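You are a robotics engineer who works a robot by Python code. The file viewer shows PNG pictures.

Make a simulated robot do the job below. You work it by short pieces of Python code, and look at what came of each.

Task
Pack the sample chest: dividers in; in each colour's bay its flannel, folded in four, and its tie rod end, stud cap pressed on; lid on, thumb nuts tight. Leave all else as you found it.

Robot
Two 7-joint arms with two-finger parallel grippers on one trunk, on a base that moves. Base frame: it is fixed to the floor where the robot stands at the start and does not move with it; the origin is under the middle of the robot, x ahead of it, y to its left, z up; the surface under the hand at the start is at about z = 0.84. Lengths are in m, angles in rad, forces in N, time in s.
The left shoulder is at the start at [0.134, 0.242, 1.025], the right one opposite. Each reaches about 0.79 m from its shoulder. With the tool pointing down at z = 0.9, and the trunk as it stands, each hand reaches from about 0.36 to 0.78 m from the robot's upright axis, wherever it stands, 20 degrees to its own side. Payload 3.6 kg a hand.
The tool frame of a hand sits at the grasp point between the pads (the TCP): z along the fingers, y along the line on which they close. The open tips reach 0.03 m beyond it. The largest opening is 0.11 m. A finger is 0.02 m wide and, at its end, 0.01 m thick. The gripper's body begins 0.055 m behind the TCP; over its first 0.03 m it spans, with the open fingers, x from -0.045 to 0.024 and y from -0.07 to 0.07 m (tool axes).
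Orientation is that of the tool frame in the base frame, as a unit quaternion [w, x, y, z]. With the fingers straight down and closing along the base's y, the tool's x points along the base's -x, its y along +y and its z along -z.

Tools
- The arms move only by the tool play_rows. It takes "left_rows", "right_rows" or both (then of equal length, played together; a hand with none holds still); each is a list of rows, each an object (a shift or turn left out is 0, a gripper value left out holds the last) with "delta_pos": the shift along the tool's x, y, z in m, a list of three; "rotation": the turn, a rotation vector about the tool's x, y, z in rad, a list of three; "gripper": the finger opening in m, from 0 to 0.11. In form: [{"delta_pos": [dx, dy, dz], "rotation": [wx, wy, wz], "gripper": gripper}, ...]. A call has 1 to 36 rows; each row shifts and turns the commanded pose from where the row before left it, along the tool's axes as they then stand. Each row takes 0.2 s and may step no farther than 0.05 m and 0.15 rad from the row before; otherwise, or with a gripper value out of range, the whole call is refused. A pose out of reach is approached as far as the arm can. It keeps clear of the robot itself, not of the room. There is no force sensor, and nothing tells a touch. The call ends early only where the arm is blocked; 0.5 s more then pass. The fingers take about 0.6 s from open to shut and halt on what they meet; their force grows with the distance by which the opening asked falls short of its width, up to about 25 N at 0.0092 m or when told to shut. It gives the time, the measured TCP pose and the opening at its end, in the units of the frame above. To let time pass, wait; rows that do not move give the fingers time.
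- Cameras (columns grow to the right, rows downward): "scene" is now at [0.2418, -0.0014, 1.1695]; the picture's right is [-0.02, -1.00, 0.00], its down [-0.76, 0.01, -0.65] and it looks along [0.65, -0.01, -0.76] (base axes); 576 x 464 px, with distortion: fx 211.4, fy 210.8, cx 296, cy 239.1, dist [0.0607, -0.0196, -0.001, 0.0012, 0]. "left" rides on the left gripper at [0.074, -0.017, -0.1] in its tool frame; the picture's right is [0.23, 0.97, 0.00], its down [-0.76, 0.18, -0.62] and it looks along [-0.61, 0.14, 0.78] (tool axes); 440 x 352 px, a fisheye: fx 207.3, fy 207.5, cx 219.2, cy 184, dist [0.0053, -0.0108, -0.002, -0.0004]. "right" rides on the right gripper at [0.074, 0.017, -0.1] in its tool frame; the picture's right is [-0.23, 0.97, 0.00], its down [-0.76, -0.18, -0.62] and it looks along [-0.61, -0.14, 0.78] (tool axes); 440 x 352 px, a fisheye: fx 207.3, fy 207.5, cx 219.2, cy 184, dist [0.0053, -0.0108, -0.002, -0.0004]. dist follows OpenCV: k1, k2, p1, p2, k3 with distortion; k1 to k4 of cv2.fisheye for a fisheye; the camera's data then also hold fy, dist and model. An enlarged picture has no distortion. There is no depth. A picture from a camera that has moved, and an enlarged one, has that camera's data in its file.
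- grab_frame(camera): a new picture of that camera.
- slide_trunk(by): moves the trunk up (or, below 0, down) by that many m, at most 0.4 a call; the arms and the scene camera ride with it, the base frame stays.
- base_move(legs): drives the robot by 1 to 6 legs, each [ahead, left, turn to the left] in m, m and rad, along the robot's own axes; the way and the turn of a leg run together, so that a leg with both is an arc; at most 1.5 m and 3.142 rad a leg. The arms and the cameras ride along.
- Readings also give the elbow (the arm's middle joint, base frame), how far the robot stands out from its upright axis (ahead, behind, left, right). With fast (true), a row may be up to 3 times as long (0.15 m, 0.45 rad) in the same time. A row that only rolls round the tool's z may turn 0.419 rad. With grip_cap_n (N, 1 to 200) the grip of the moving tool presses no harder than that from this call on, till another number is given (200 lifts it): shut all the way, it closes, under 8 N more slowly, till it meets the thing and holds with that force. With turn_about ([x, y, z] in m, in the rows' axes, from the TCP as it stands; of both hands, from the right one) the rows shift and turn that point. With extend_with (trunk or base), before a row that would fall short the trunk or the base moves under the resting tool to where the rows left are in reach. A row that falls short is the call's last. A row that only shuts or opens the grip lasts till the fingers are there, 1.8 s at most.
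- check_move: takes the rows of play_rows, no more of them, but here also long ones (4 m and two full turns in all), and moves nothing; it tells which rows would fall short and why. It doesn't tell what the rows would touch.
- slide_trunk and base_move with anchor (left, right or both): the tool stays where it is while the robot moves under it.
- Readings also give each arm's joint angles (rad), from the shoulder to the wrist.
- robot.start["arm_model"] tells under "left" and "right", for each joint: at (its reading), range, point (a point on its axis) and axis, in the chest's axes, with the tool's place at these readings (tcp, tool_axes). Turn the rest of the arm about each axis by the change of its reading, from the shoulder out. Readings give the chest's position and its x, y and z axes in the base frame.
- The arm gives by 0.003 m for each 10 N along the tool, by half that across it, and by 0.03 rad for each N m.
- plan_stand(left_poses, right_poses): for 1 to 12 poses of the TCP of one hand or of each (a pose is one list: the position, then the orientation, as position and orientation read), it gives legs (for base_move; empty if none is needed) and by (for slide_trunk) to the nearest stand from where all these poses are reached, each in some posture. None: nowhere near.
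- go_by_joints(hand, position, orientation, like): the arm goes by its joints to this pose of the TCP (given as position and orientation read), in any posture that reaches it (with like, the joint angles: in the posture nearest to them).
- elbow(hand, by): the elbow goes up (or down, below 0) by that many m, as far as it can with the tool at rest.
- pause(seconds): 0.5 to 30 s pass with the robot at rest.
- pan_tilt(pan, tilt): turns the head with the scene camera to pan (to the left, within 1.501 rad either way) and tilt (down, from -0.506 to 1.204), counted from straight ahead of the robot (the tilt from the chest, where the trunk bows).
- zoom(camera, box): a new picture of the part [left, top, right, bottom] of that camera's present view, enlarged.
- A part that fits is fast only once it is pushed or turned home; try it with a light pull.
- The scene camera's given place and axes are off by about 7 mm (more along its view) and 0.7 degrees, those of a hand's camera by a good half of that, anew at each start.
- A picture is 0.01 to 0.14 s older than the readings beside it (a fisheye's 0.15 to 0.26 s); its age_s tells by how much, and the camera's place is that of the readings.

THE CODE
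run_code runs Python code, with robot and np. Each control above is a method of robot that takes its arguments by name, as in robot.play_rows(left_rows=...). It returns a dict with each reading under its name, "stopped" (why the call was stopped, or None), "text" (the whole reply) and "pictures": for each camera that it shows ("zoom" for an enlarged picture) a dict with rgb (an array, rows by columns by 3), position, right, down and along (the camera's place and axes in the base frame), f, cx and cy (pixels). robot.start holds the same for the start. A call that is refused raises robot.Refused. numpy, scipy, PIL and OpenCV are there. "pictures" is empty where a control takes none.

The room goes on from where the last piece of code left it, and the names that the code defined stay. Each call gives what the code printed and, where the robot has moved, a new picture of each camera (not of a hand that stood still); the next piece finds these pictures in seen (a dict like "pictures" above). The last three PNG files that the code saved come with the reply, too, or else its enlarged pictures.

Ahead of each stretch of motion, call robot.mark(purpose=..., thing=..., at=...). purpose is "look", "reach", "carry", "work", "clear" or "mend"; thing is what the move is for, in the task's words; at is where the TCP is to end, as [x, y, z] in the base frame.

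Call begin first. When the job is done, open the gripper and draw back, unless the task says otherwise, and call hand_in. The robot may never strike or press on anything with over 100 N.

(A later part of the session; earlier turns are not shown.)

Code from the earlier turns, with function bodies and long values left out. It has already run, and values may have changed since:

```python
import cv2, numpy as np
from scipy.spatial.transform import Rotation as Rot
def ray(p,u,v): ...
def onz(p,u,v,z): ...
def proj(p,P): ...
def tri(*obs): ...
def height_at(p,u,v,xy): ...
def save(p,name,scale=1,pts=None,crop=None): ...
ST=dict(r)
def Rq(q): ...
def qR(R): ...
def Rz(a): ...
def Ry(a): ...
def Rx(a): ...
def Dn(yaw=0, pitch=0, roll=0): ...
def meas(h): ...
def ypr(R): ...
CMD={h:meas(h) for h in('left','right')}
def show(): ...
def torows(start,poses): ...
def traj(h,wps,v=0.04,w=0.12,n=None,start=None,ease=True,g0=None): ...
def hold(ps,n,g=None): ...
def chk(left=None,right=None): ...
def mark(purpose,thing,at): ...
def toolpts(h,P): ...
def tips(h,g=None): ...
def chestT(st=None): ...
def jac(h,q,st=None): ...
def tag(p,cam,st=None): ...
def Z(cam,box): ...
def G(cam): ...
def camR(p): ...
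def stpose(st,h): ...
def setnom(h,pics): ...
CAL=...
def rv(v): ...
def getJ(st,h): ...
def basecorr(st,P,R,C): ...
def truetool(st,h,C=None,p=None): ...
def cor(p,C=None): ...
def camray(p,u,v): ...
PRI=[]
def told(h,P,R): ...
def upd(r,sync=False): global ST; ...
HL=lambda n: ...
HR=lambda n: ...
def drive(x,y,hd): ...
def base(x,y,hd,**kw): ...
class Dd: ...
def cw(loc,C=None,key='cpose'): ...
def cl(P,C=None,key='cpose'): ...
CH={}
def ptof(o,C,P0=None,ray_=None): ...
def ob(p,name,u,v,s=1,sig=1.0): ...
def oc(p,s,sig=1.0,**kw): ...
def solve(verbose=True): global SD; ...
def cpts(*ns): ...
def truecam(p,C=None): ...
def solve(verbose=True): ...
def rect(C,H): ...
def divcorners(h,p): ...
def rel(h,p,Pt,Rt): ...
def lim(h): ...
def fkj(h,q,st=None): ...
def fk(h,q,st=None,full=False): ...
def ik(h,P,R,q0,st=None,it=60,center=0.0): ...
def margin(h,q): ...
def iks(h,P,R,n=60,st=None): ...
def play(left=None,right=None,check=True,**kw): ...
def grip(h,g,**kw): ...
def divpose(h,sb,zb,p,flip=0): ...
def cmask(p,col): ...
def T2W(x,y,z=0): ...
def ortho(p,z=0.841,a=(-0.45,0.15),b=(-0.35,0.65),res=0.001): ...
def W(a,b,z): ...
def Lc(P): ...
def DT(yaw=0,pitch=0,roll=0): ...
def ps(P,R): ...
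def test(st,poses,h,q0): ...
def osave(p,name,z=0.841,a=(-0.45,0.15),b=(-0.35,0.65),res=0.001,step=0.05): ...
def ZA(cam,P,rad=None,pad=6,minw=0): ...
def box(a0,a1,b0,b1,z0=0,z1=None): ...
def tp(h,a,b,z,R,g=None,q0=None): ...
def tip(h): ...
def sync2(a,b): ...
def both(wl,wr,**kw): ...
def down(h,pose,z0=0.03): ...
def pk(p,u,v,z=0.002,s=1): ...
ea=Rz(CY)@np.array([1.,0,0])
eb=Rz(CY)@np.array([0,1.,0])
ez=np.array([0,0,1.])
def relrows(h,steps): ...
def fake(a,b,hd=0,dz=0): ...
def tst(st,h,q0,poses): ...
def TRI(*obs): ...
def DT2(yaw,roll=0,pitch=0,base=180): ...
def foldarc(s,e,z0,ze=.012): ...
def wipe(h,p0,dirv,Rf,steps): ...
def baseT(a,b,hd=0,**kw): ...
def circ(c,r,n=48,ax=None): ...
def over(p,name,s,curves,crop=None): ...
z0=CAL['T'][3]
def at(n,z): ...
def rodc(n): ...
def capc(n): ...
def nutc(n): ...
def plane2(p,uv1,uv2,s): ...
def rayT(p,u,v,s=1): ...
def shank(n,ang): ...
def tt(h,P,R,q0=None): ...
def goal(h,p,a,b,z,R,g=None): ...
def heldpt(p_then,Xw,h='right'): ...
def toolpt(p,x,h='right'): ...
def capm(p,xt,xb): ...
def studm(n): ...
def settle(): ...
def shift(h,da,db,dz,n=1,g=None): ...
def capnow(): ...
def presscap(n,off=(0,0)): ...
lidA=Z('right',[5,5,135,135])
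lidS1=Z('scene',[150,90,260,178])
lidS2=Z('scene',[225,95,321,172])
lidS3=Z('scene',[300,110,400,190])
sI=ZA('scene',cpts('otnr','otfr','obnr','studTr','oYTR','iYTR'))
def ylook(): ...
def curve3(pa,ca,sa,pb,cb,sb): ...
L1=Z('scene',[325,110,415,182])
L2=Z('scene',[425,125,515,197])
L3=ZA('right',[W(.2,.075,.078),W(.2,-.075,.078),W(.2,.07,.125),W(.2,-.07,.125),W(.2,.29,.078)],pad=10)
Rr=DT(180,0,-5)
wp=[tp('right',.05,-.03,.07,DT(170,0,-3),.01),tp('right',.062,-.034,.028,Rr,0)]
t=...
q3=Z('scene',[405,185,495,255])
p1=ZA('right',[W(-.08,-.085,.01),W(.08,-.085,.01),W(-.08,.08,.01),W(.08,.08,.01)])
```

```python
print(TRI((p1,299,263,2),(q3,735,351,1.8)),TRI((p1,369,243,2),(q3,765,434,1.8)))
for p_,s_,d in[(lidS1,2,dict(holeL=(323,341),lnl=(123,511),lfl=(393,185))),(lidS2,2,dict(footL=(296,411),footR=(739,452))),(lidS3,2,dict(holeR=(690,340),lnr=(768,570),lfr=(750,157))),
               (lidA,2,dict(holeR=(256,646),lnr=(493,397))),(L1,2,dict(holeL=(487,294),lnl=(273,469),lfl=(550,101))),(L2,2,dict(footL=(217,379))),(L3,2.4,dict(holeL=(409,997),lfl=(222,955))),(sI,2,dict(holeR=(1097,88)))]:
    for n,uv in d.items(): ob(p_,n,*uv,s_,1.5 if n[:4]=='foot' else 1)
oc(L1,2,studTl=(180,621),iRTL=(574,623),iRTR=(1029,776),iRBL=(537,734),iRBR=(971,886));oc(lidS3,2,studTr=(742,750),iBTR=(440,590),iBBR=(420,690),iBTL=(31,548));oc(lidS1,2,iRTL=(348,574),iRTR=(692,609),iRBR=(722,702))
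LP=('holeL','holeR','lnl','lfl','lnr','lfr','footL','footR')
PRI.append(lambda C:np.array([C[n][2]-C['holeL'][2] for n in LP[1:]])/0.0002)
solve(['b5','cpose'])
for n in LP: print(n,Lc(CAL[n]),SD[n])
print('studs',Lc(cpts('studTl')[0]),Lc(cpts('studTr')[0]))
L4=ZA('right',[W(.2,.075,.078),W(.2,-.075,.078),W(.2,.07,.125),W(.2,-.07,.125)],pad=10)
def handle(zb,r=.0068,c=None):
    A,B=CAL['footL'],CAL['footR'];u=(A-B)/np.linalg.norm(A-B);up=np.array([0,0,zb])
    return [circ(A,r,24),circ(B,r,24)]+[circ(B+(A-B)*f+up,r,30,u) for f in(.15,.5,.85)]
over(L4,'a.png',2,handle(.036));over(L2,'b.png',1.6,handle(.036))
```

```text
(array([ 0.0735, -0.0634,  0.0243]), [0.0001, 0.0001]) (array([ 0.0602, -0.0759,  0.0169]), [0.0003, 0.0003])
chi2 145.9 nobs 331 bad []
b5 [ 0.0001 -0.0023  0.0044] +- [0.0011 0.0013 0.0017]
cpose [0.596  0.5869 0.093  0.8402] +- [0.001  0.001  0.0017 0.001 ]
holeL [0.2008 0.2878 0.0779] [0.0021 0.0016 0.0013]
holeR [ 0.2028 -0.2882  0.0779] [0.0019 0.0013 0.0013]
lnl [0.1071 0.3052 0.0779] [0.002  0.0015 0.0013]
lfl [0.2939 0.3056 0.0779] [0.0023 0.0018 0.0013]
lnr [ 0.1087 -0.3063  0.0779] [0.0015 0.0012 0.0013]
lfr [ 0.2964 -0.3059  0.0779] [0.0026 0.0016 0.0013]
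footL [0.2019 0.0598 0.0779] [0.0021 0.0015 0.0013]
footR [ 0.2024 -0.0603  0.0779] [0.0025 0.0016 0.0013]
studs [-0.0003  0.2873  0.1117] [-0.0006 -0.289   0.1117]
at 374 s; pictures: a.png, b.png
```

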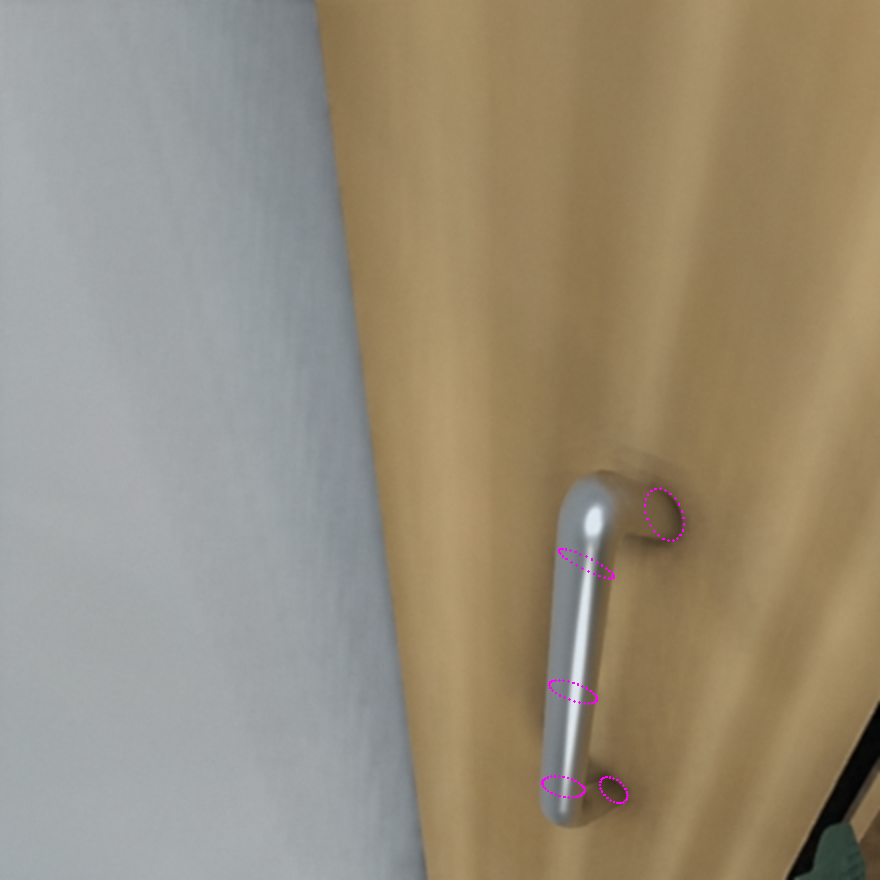

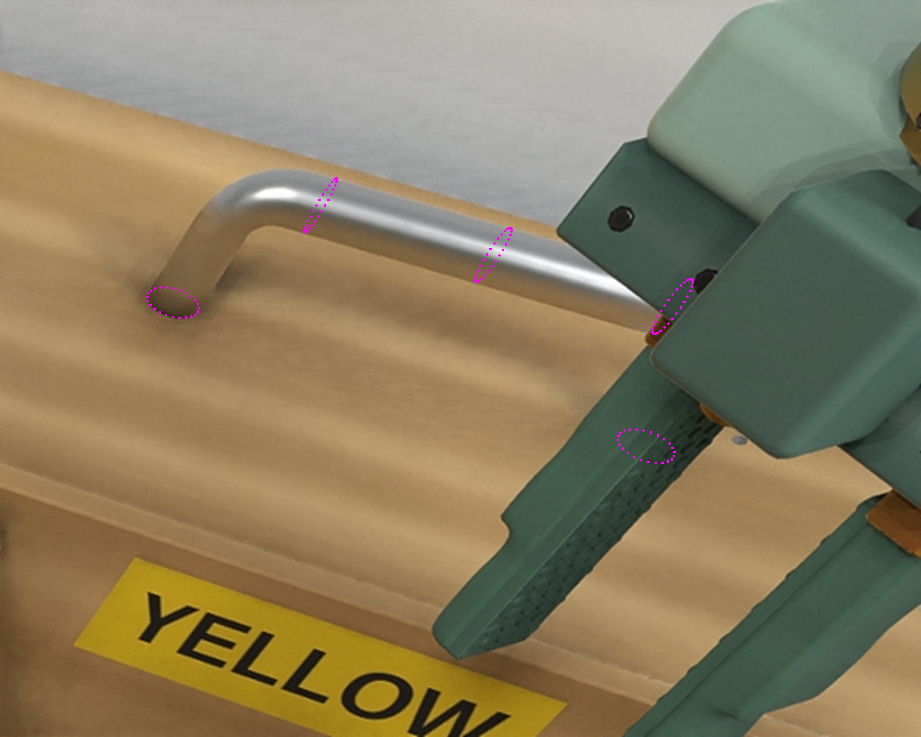

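```python
mark('look','lid',list(meas('right')[0]))
r=robot.pan_tilt(pan=-0.62,tilt=0.85);upd(r)
BAR=(Lc(CAL['footL'])+Lc(CAL['footR']))/2+[0,0,.036]
RH=DT(90.2,14)
def bargrip(P,R,back=0,g=None):
    ax=R[:,2];X=W(*P)+ax*(0.02-back);x=Lc(X);return tp('right',x[0],x[1],x[2],R,g)
wp=[bargrip(BAR+[-.05,-.008,.0],DT(108,11),.075,.045),bargrip(BAR,RH,.042,.045)]
t=traj('right',wp,v=.03,w=.13);chk(None,t+[bargrip(BAR,RH,.02),bargrip(BAR,RH,0),bargrip(BAR+[0,0,.03],RH,0),bargrip(BAR+[-.01,0,.055],RH,0)])
mark('reach','lid',list(W(*BAR)))
r=play(right=t);settle();show();print(tip('right'))
L5=Z('right',[120,30,330,230]);over(L5,'a.png',2,handle(.036))
allp=lambda p:np.vstack([cpts(*CH),[CAL[n] for n in LP]])
S1=ZA('scene',np.vstack([cpts('studTl','otnl','oRBR','obnl'),[CAL['lfl'],CAL['holeL']]]));save(S1,'b.png',2,pts=proj(cor(S1),allp(S1)))
S2=ZA('scene',np.vstack([cpts('studTr','otnr','oBBL','obnr'),[CAL['lfr'],CAL['holeR']]]));save(S2,'c.png',2,pts=proj(cor(S2),allp(S2)))
```

```text
every row is in reach
left [0.1456 1.0428 1.0402] ypr [-54.6   0.1   0.3] open 0.0298 cmd-meas [-0.0005  0.0014 -0.0003] q [1.908, 1.154, -1.576, 2.225, 2.398, -2.025, 0.182]
right [0.7842 0.6038 1.002 ] ypr [ 95.5  -0.8 -14. ] open 0.045 cmd-meas [0.     0.0015 0.0004] q [1.616, 0.717, -1.25, 0.843, -2.524, 1.82, 1.611]
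t 377.9 base [-0.0101, 0.592, 0.616] trunk [-0.291, 0.472] stopped None
[ 0.1967 -0.0018  0.1349]
at 378 s; pictures: scene, right, a.png, b.png, c.png
```

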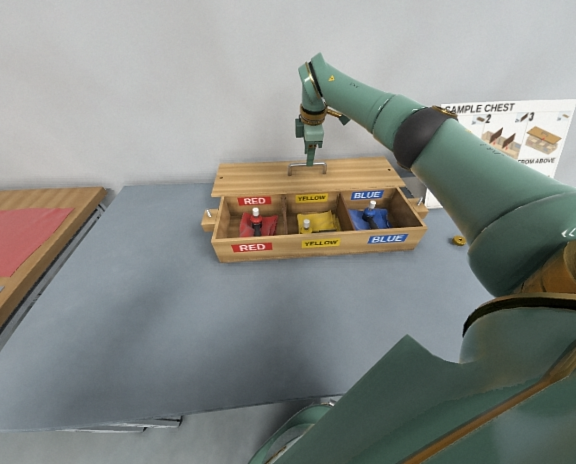

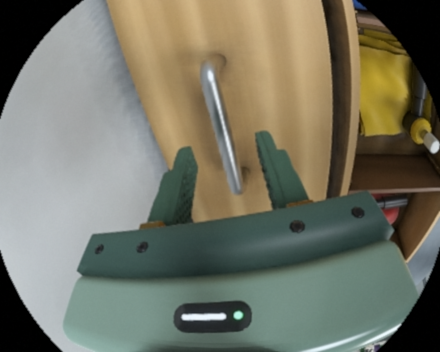

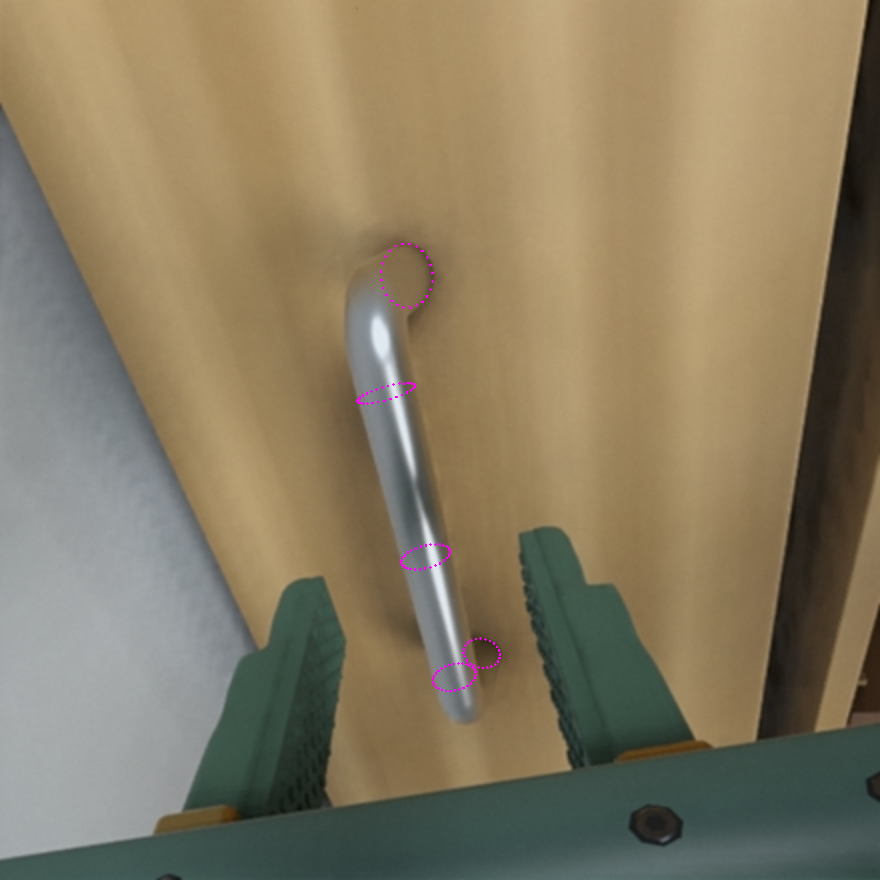

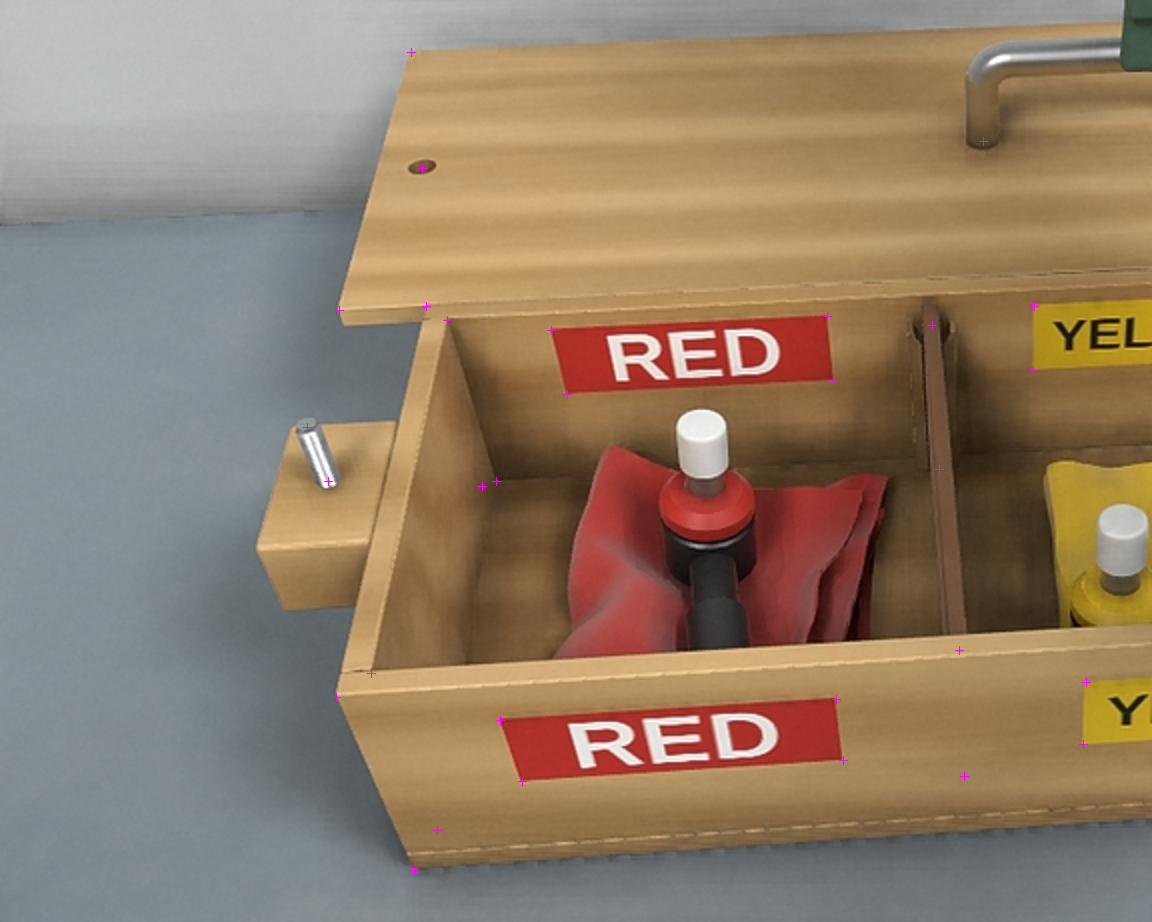

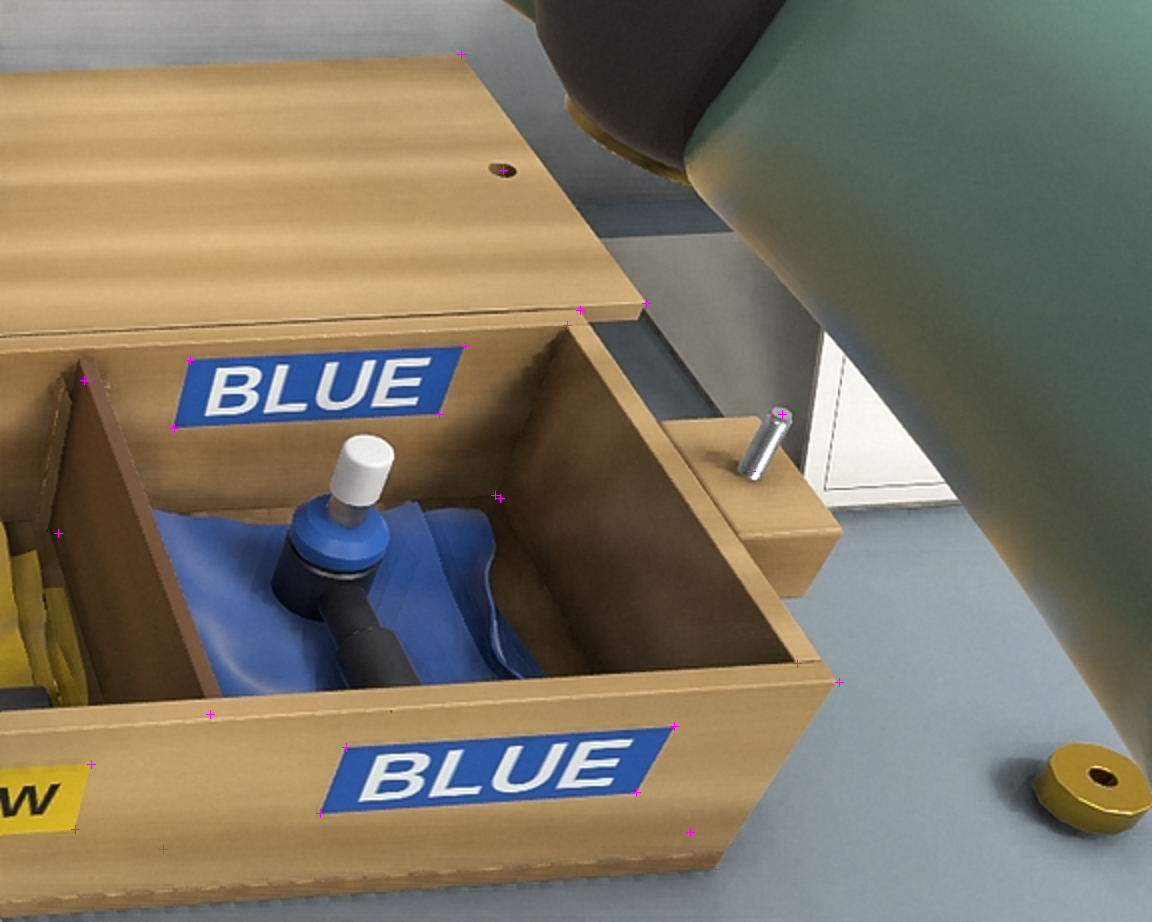

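```python
def rerr(R):
    P_,R_=truetool(ST,'right');v=Rot.from_matrix(R_@R.T).as_rotvec();return np.degrees([v@ea,v@eb,v[2]]).round(2)
print(rerr(RH))
X=W(*BAR)+RH[:,2]*.02;x=Lc(X)
gb=goal('right',L5,x[0],x[1],x[2],RH,.045)
t=[(gb[0]-RH[:,2]*d,gb[1],g) for d,g in((.024,.042),(.009,.036),(.002,.03),(0,.026))]
r=play(right=t);print(tip('right')-x,rerr(RH))
mark('carry','lid',list(W(0,0,.131)))
r=play(right=[(gb[0],gb[1],g) for g in(.016,0,0)],check=False);settle();show();print(tip('right')-x,rerr(RH))
def lidlook(pts,extra=[]):
    S1=ZA('scene',np.vstack([cpts('studTl','otnl'),[pts['lfl'],pts['lnl']]]),minw=70);over(S1,'b.png',2,[np.array(list(pts.values())),circ(pts['holeL'],.0058,24)]+extra)
    S2=ZA('scene',np.vstack([cpts('studTr','otnr'),[pts['lfr'],pts['lnr']]]),minw=70);over(S2,'c.png',2,[np.array(list(pts.values())),circ(pts['holeR'],.0058,24)]+extra)
    return S1,S2
LID0={n:CAL[n].copy() for n in LP}
S1,S2=lidlook(LID0);L6=Z('right',[120,30,330,230]);over(L6,'a.png',1.6,handle(.036))
```

```text
[-0.12 -0.06 -0.14]
[0.0001 0.0004 0.0002] [ 0.29  0.35 -0.12]
left [0.1453 1.043  1.0401] ypr [-54.6   0.1   0.3] open 0.0298 cmd-meas [-0.0002  0.0012 -0.0002] q [1.908, 1.154, -1.576, 2.225, 2.398, -2.025, 0.182]
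right [0.7941 0.6067 0.962 ] ypr [ 95.5  -0.3 -13.7] open 0.0136 cmd-meas [ 0.0004  0.0012 -0.0002] q [1.553, 0.653, -1.218, 0.705, -2.496, 1.705, 1.597]
t 380.7 base [-0.0101, 0.592, 0.616] trunk [-0.291, 0.472] stopped None
[-0.0003  0.0006  0.0001] [ 0.29  0.35 -0.12]
at 381 s; pictures: scene, right, b.png, c.png, a.png
```

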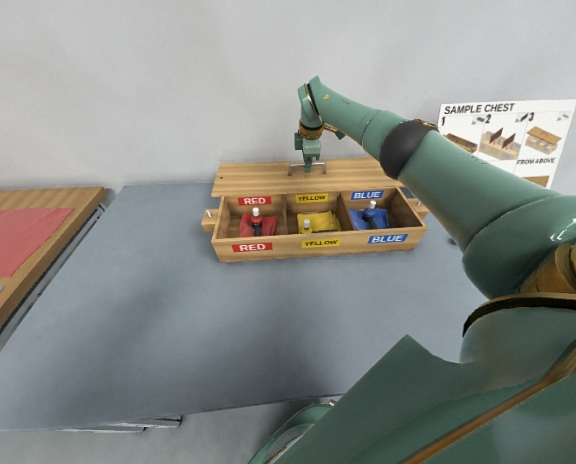

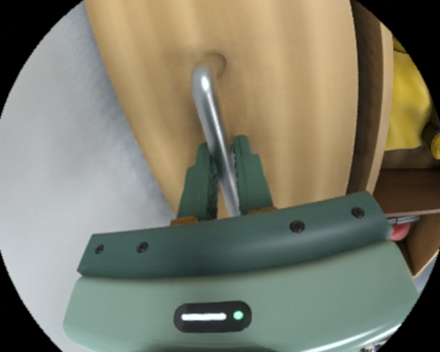

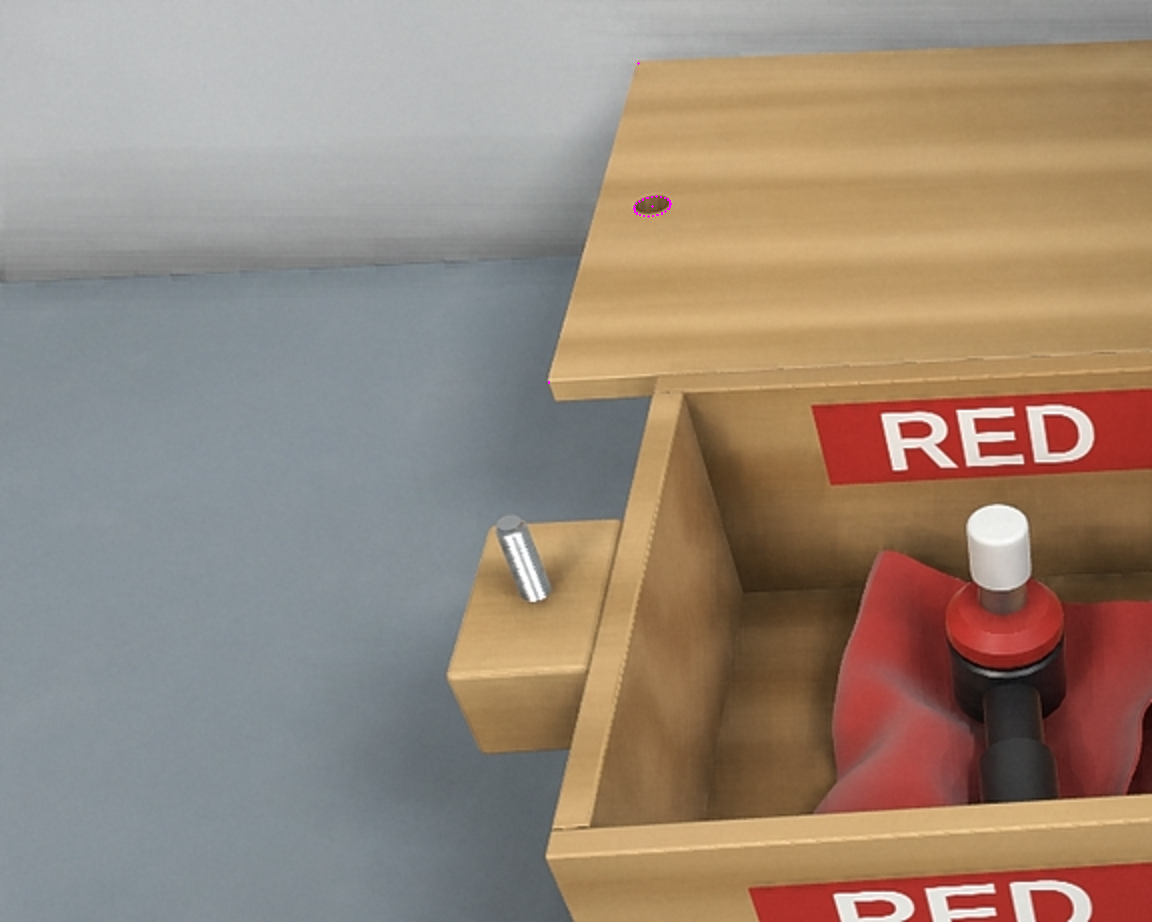

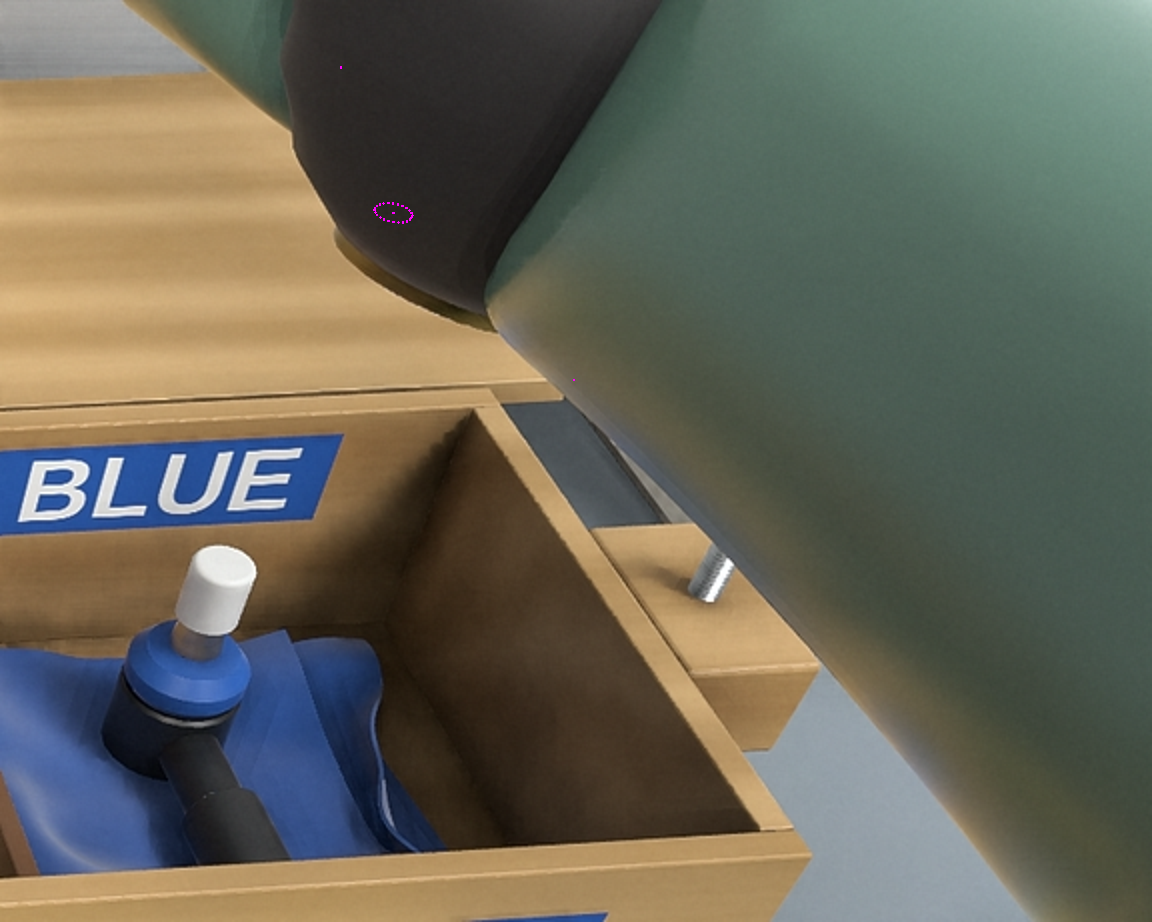

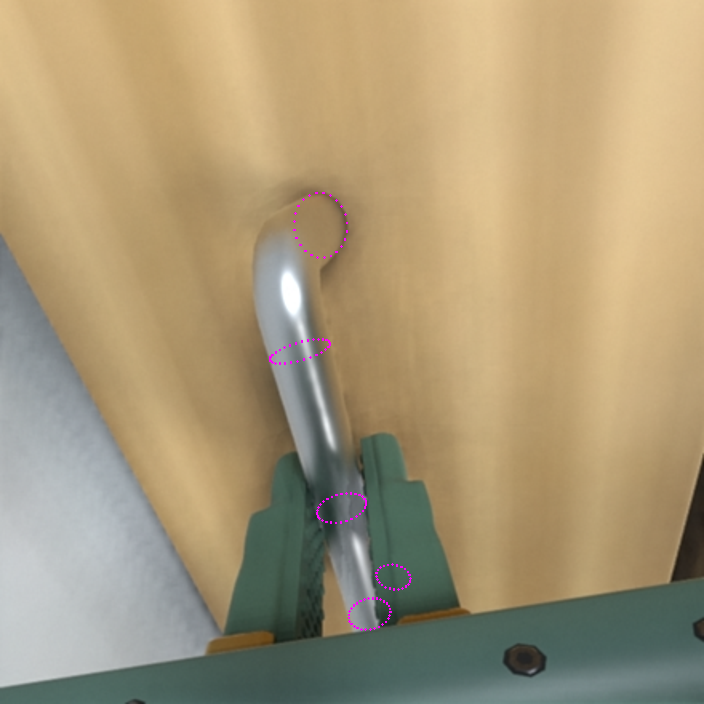

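```python
P0,R0=truetool(L6['st'],'right',p=L6)
LT={n:R0.T@(LID0[n]-P0) for n in LP};Rlid0=R0.copy()
def lidnow(p=None):
    P,R=truetool(ST,'right',p=p);return {n:P+R@LT[n] for n in LP}
r=play(right=[(CMD['right'][0]+ez*z-ea*a_,CMD['right'][1],None) for z,a_ in((.006,0),(.02,0),(.038,.002),(.05,.006))]);settle();show()
L7=Z('right',[120,30,330,230]);ln=lidnow(L7);print({n:Lc(v).round(4) for n,v in ln.items()})
S1,S2=lidlook(ln)
im=np.hstack([L6['rgb'],L7['rgb']]);save(im,'a.png',1.4)
```

```text
left [0.1461 1.0428 1.0402] ypr [-54.7   0.    0.2] open 0.0298 cmd-meas [-0.001   0.0014 -0.0003] q [1.908, 1.154, -1.576, 2.225, 2.398, -2.025, 0.182]
right [0.7888 0.6057 1.0108] ypr [ 95.4  -0.2 -13.6] open 0.0136 cmd-meas [-0.0003  0.0016  0.001 ] q [1.648, 0.691, -1.26, 0.784, -2.512, 1.829, 1.576]
t 382.6 base [-0.0101, 0.592, 0.616] trunk [-0.291, 0.472] stopped None
{'holeL': array([0.1954, 0.2874, 0.1272]), 'holeR': array([ 0.1972, -0.2886,  0.127 ]), 'lnl': array([0.1018, 0.3048, 0.1273]), 'lfl': array([0.2886, 0.3051, 0.1271]), 'lnr': array([ 0.1031, -0.3066,  0.1271]), 'lfr': array([ 0.2908, -0.3063,  0.1269]), 'footL': array([0.1965, 0.0594, 0.1271]), 'footR': array([ 0.1969, -0.0606,  0.1271])}
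at 383 s; pictures: scene, right, b.png, c.png, a.png
```

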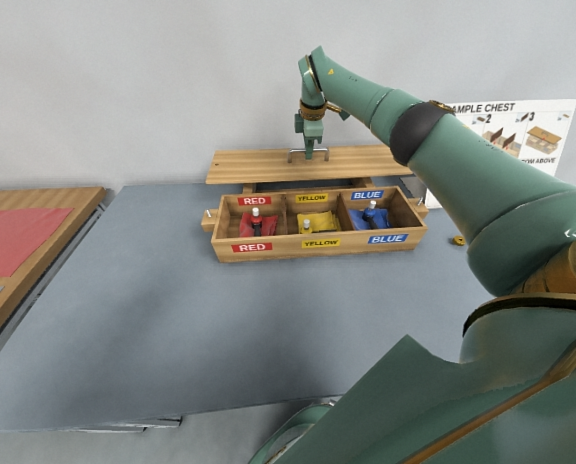

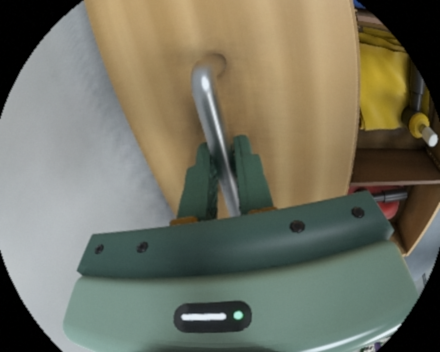

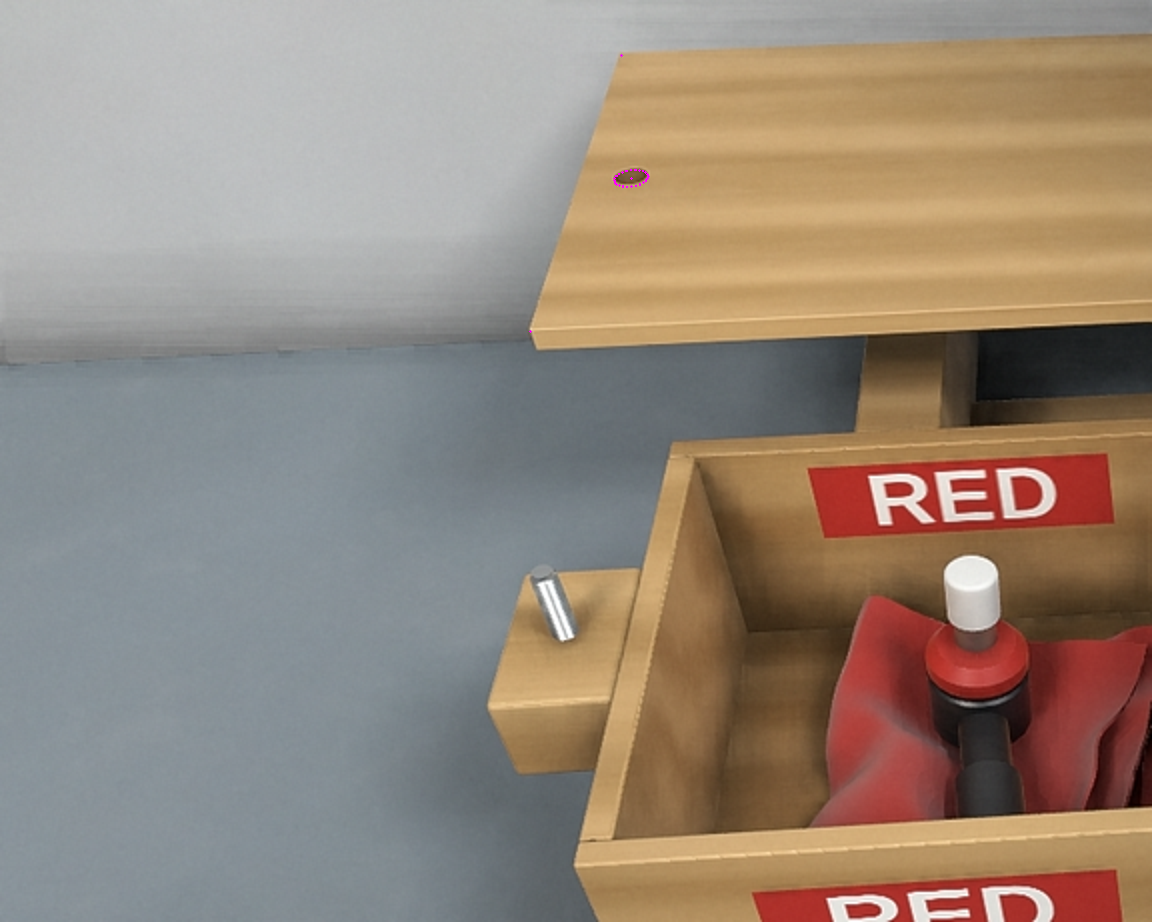

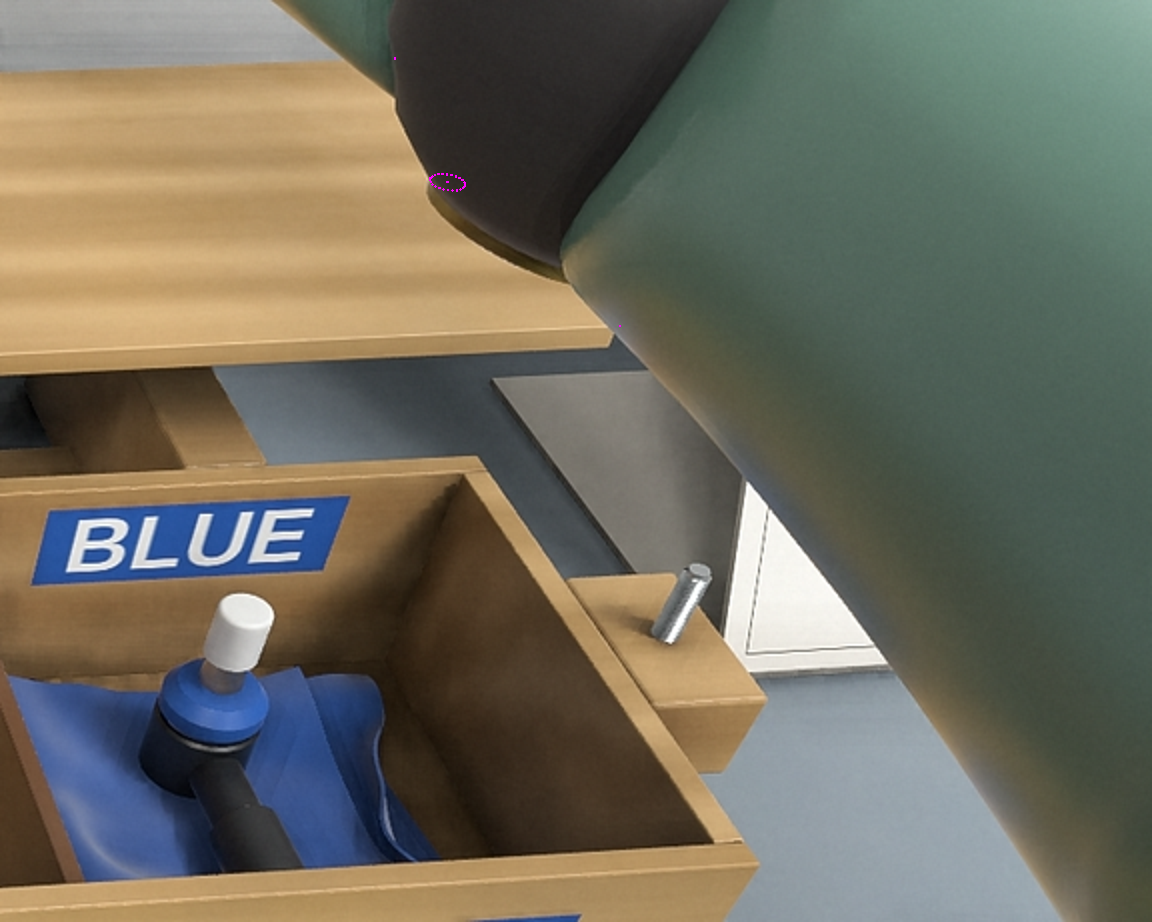

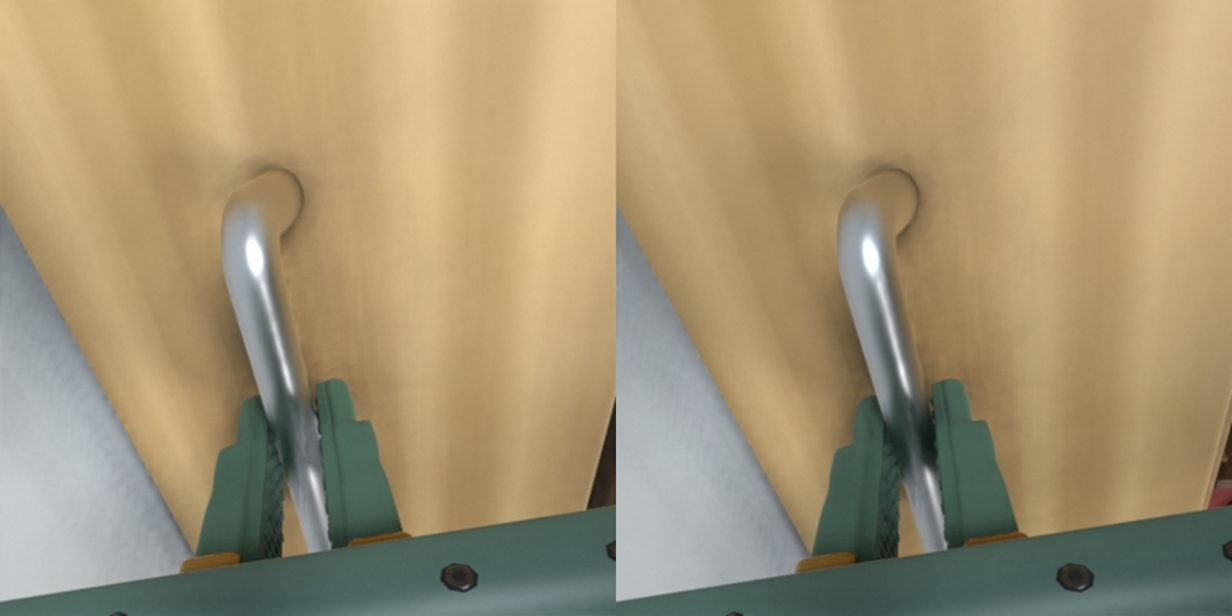

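```python
SL,SR=cpts('studTl')[0],cpts('studTr')[0]
def lidpose(ztop,da=0):
    """true tool pose that puts the holes over the studs"""
    y=SL-SR;y[2]=0;y/=np.linalg.norm(y);Ft=np.stack([np.cross(y,ez),y,ez],1)
    yl=LT['holeL']-LT['holeR'];yl/=np.linalg.norm(yl);xl=(LT['lfl']+LT['lfr'])-(LT['lnl']+LT['lnr']);xl-=yl*(xl@yl);xl/=np.linalg.norm(xl)
    Fl=np.stack([xl,yl,np.cross(xl,yl)],1);R=Ft@Fl.T
    c=(SL+SR)/2;c[2]=z0+ztop;return c+da*ea-R@((LT['holeL']+LT['holeR'])/2),R
def lidrep():
    ln=lidnow();print('L',(Lc(ln['holeL'])-Lc(SL)).round(4),'R',(Lc(ln['holeR'])-Lc(SR)).round(4),'tilt',round(float((ln['lfl']+ln['lfr']-ln['lnl']-ln['lnr'])[2]/2),4));return ln
wp=[]
for zt,da in((.131,.15),(.132,.08),(.130,.02),(.125,0)):
    P,R=lidpose(zt,da);P,R=tt('right',P,R);wp.append((P+eb*.001,R,None))
r=play(right=traj('right',wp,v=.022));settle();show();ln=lidrep()
S1,S2=lidlook(ln,[circ(SL,.0035,20),circ(SR,.0035,20)])
L8=Z('right',[120,30,330,230]);save(np.hstack([L7['rgb'],L8['rgb']]),'a.png',1.2)
```

```text
left [0.1459 1.0428 1.0402] ypr [-54.7  -0.    0.3] open 0.0298 cmd-meas [-0.0008  0.0014 -0.0003] q [1.908, 1.154, -1.576, 2.225, 2.398, -2.025, 0.182]
right [0.5921 0.5876 1.0074] ypr [ 94.8  -0.3 -13.4] open 0.0136 cmd-meas [-0.0001  0.0007  0.0006] q [1.487, 1.133, -1.216, 1.948, -2.545, 2.066, 2.168]
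t 385.6 base [-0.0101, 0.592, 0.616] trunk [-0.291, 0.472] stopped None
L [ 0.0018 -0.      0.0122] R [-0.0017  0.0003  0.0133] tilt -0.0002
at 386 s; pictures: scene, right, b.png, c.png, a.png
```

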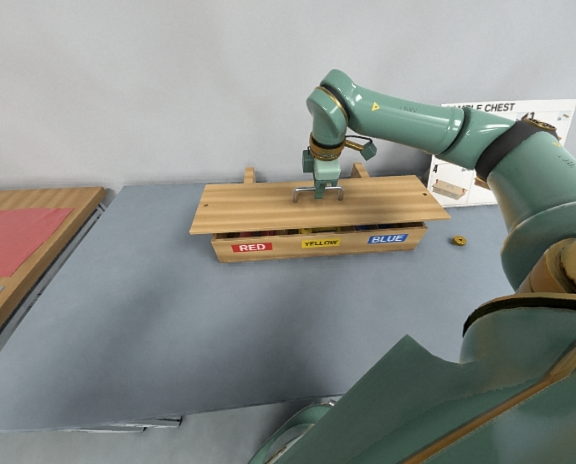

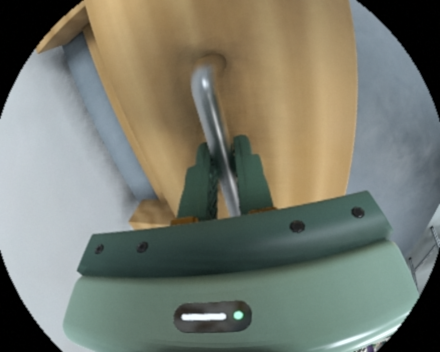

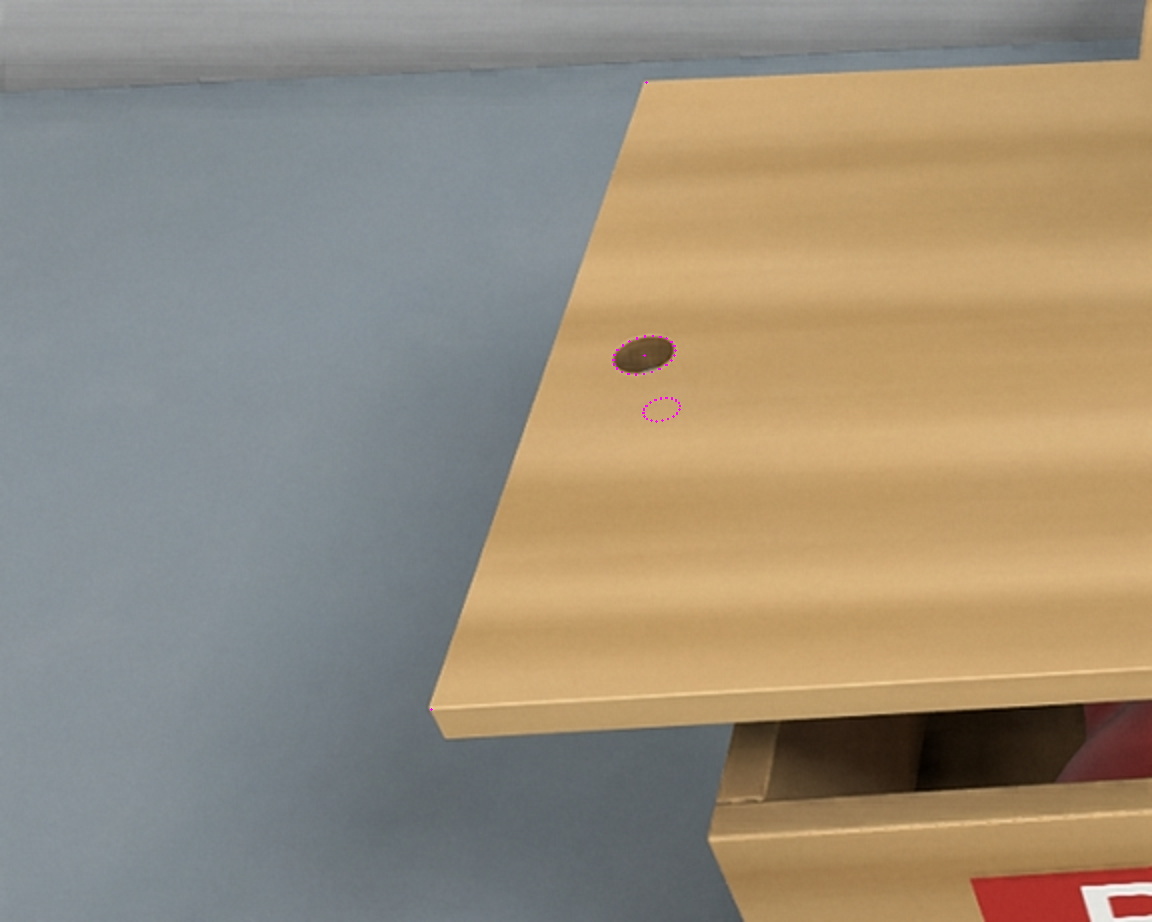

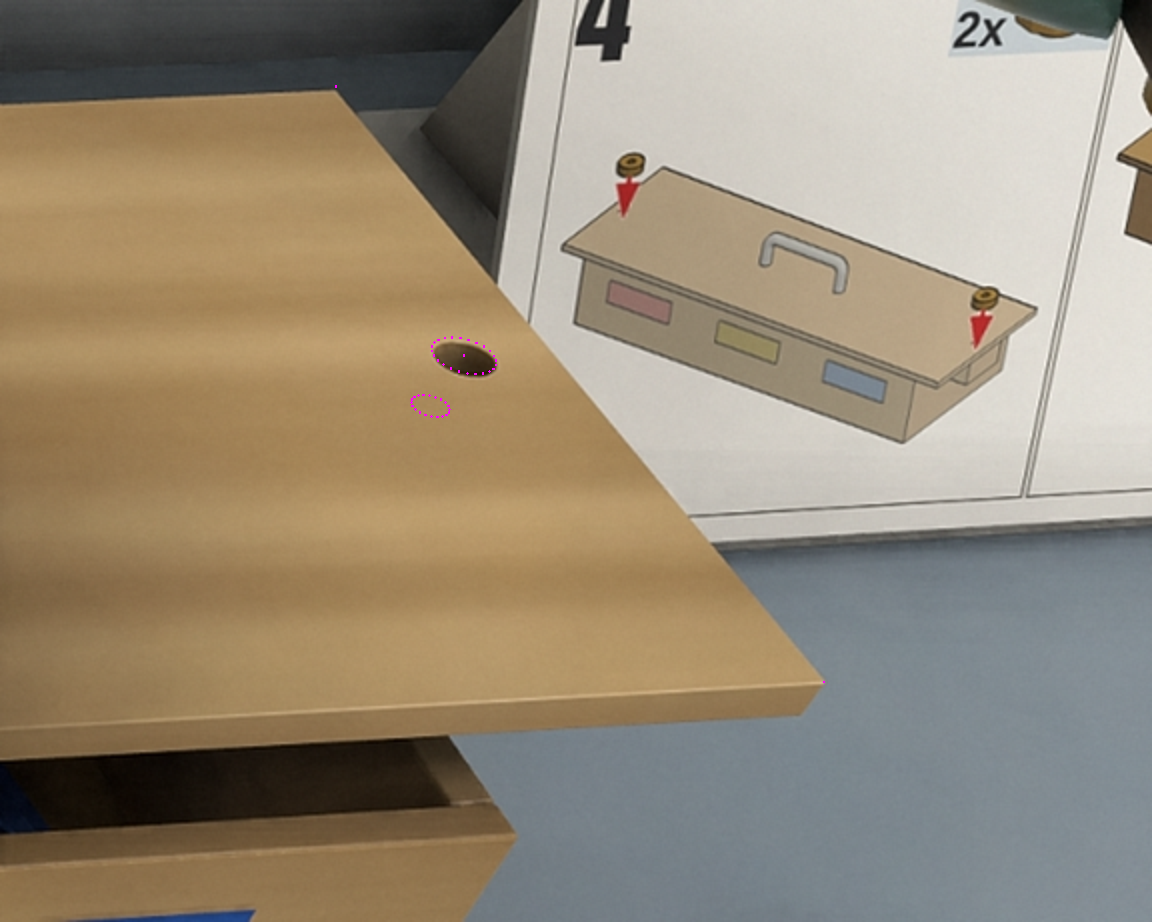

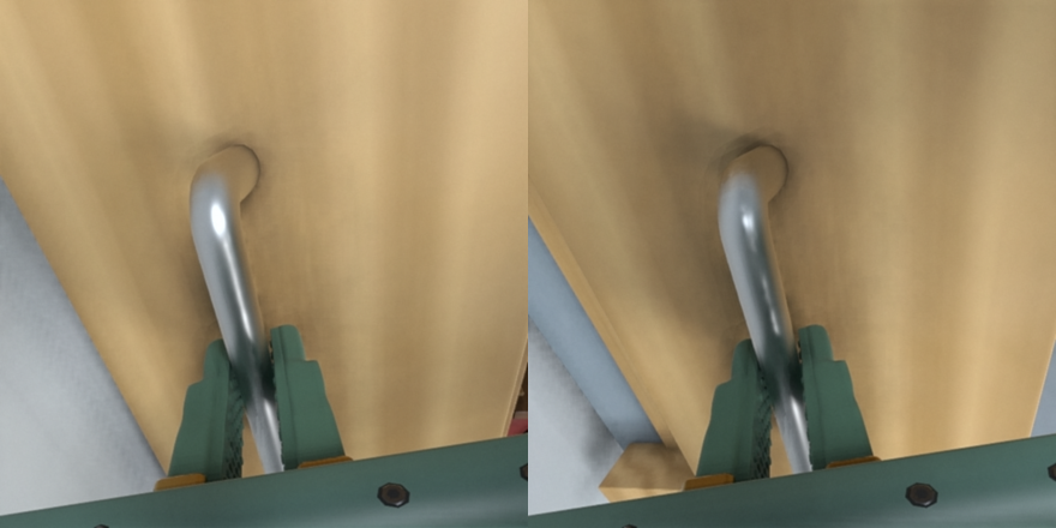

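```python
def lidmove(ztop,gain=1.0,extra_yaw=0):
    Pt,Rt=lidpose(ztop);P,R=truetool(ST,'right');pc,Rc=CMD['right']
    v=Rot.from_matrix(Rt@R.T).as_rotvec()*gain+ez*np.radians(extra_yaw)
    d=Pt-P;d[:2]*=gain
    return (pc+d,rv(v)@Rc,None)
r=play(right=[lidmove(.1225,1,.05)]*2);lidrep()
ln=lidnow();eL,eR=Lc(ln['holeL'])-Lc(SL),Lc(ln['holeR'])-Lc(SR)
print(np.abs(np.r_[eL[:2],eR[:2]]).max())
```

```text
L [-0.0008 -0.0001  0.0107] R [0.0006 0.0002 0.0116] tilt -0.0005
0.0007932755599793402
at 386 s; pictures: scene
```

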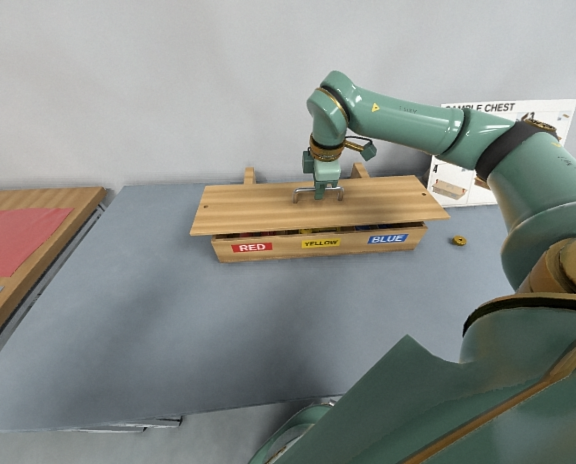

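```python
r=play(right=shift('right',0,0,-.014,5));settle();show();ln=lidrep()
S1,S2=lidlook(ln,[circ(SL,.0035,20),circ(SR,.0035,20)])
```

```text
left [0.1459 1.0427 1.0402] ypr [-54.7  -0.    0.3] open 0.0298 cmd-meas [-0.0008  0.0015 -0.0003] q [1.908, 1.154, -1.576, 2.225, 2.398, -2.025, 0.182]
right [0.5917 0.5878 0.992 ] ypr [ 95.3  -0.3 -13.3] open 0.0136 cmd-meas [0.0002 0.0002 0.    ] q [1.443, 1.133, -1.215, 1.95, -2.546, 2.023, 2.187]
t 388.1 base [-0.0101, 0.592, 0.616] trunk [-0.291, 0.472] stopped None
L [-0.0009  0.0003 -0.0032] R [ 0.0004  0.0006 -0.0021] tilt -0.0005
at 388 s; pictures: scene, right, b.png, c.png
```

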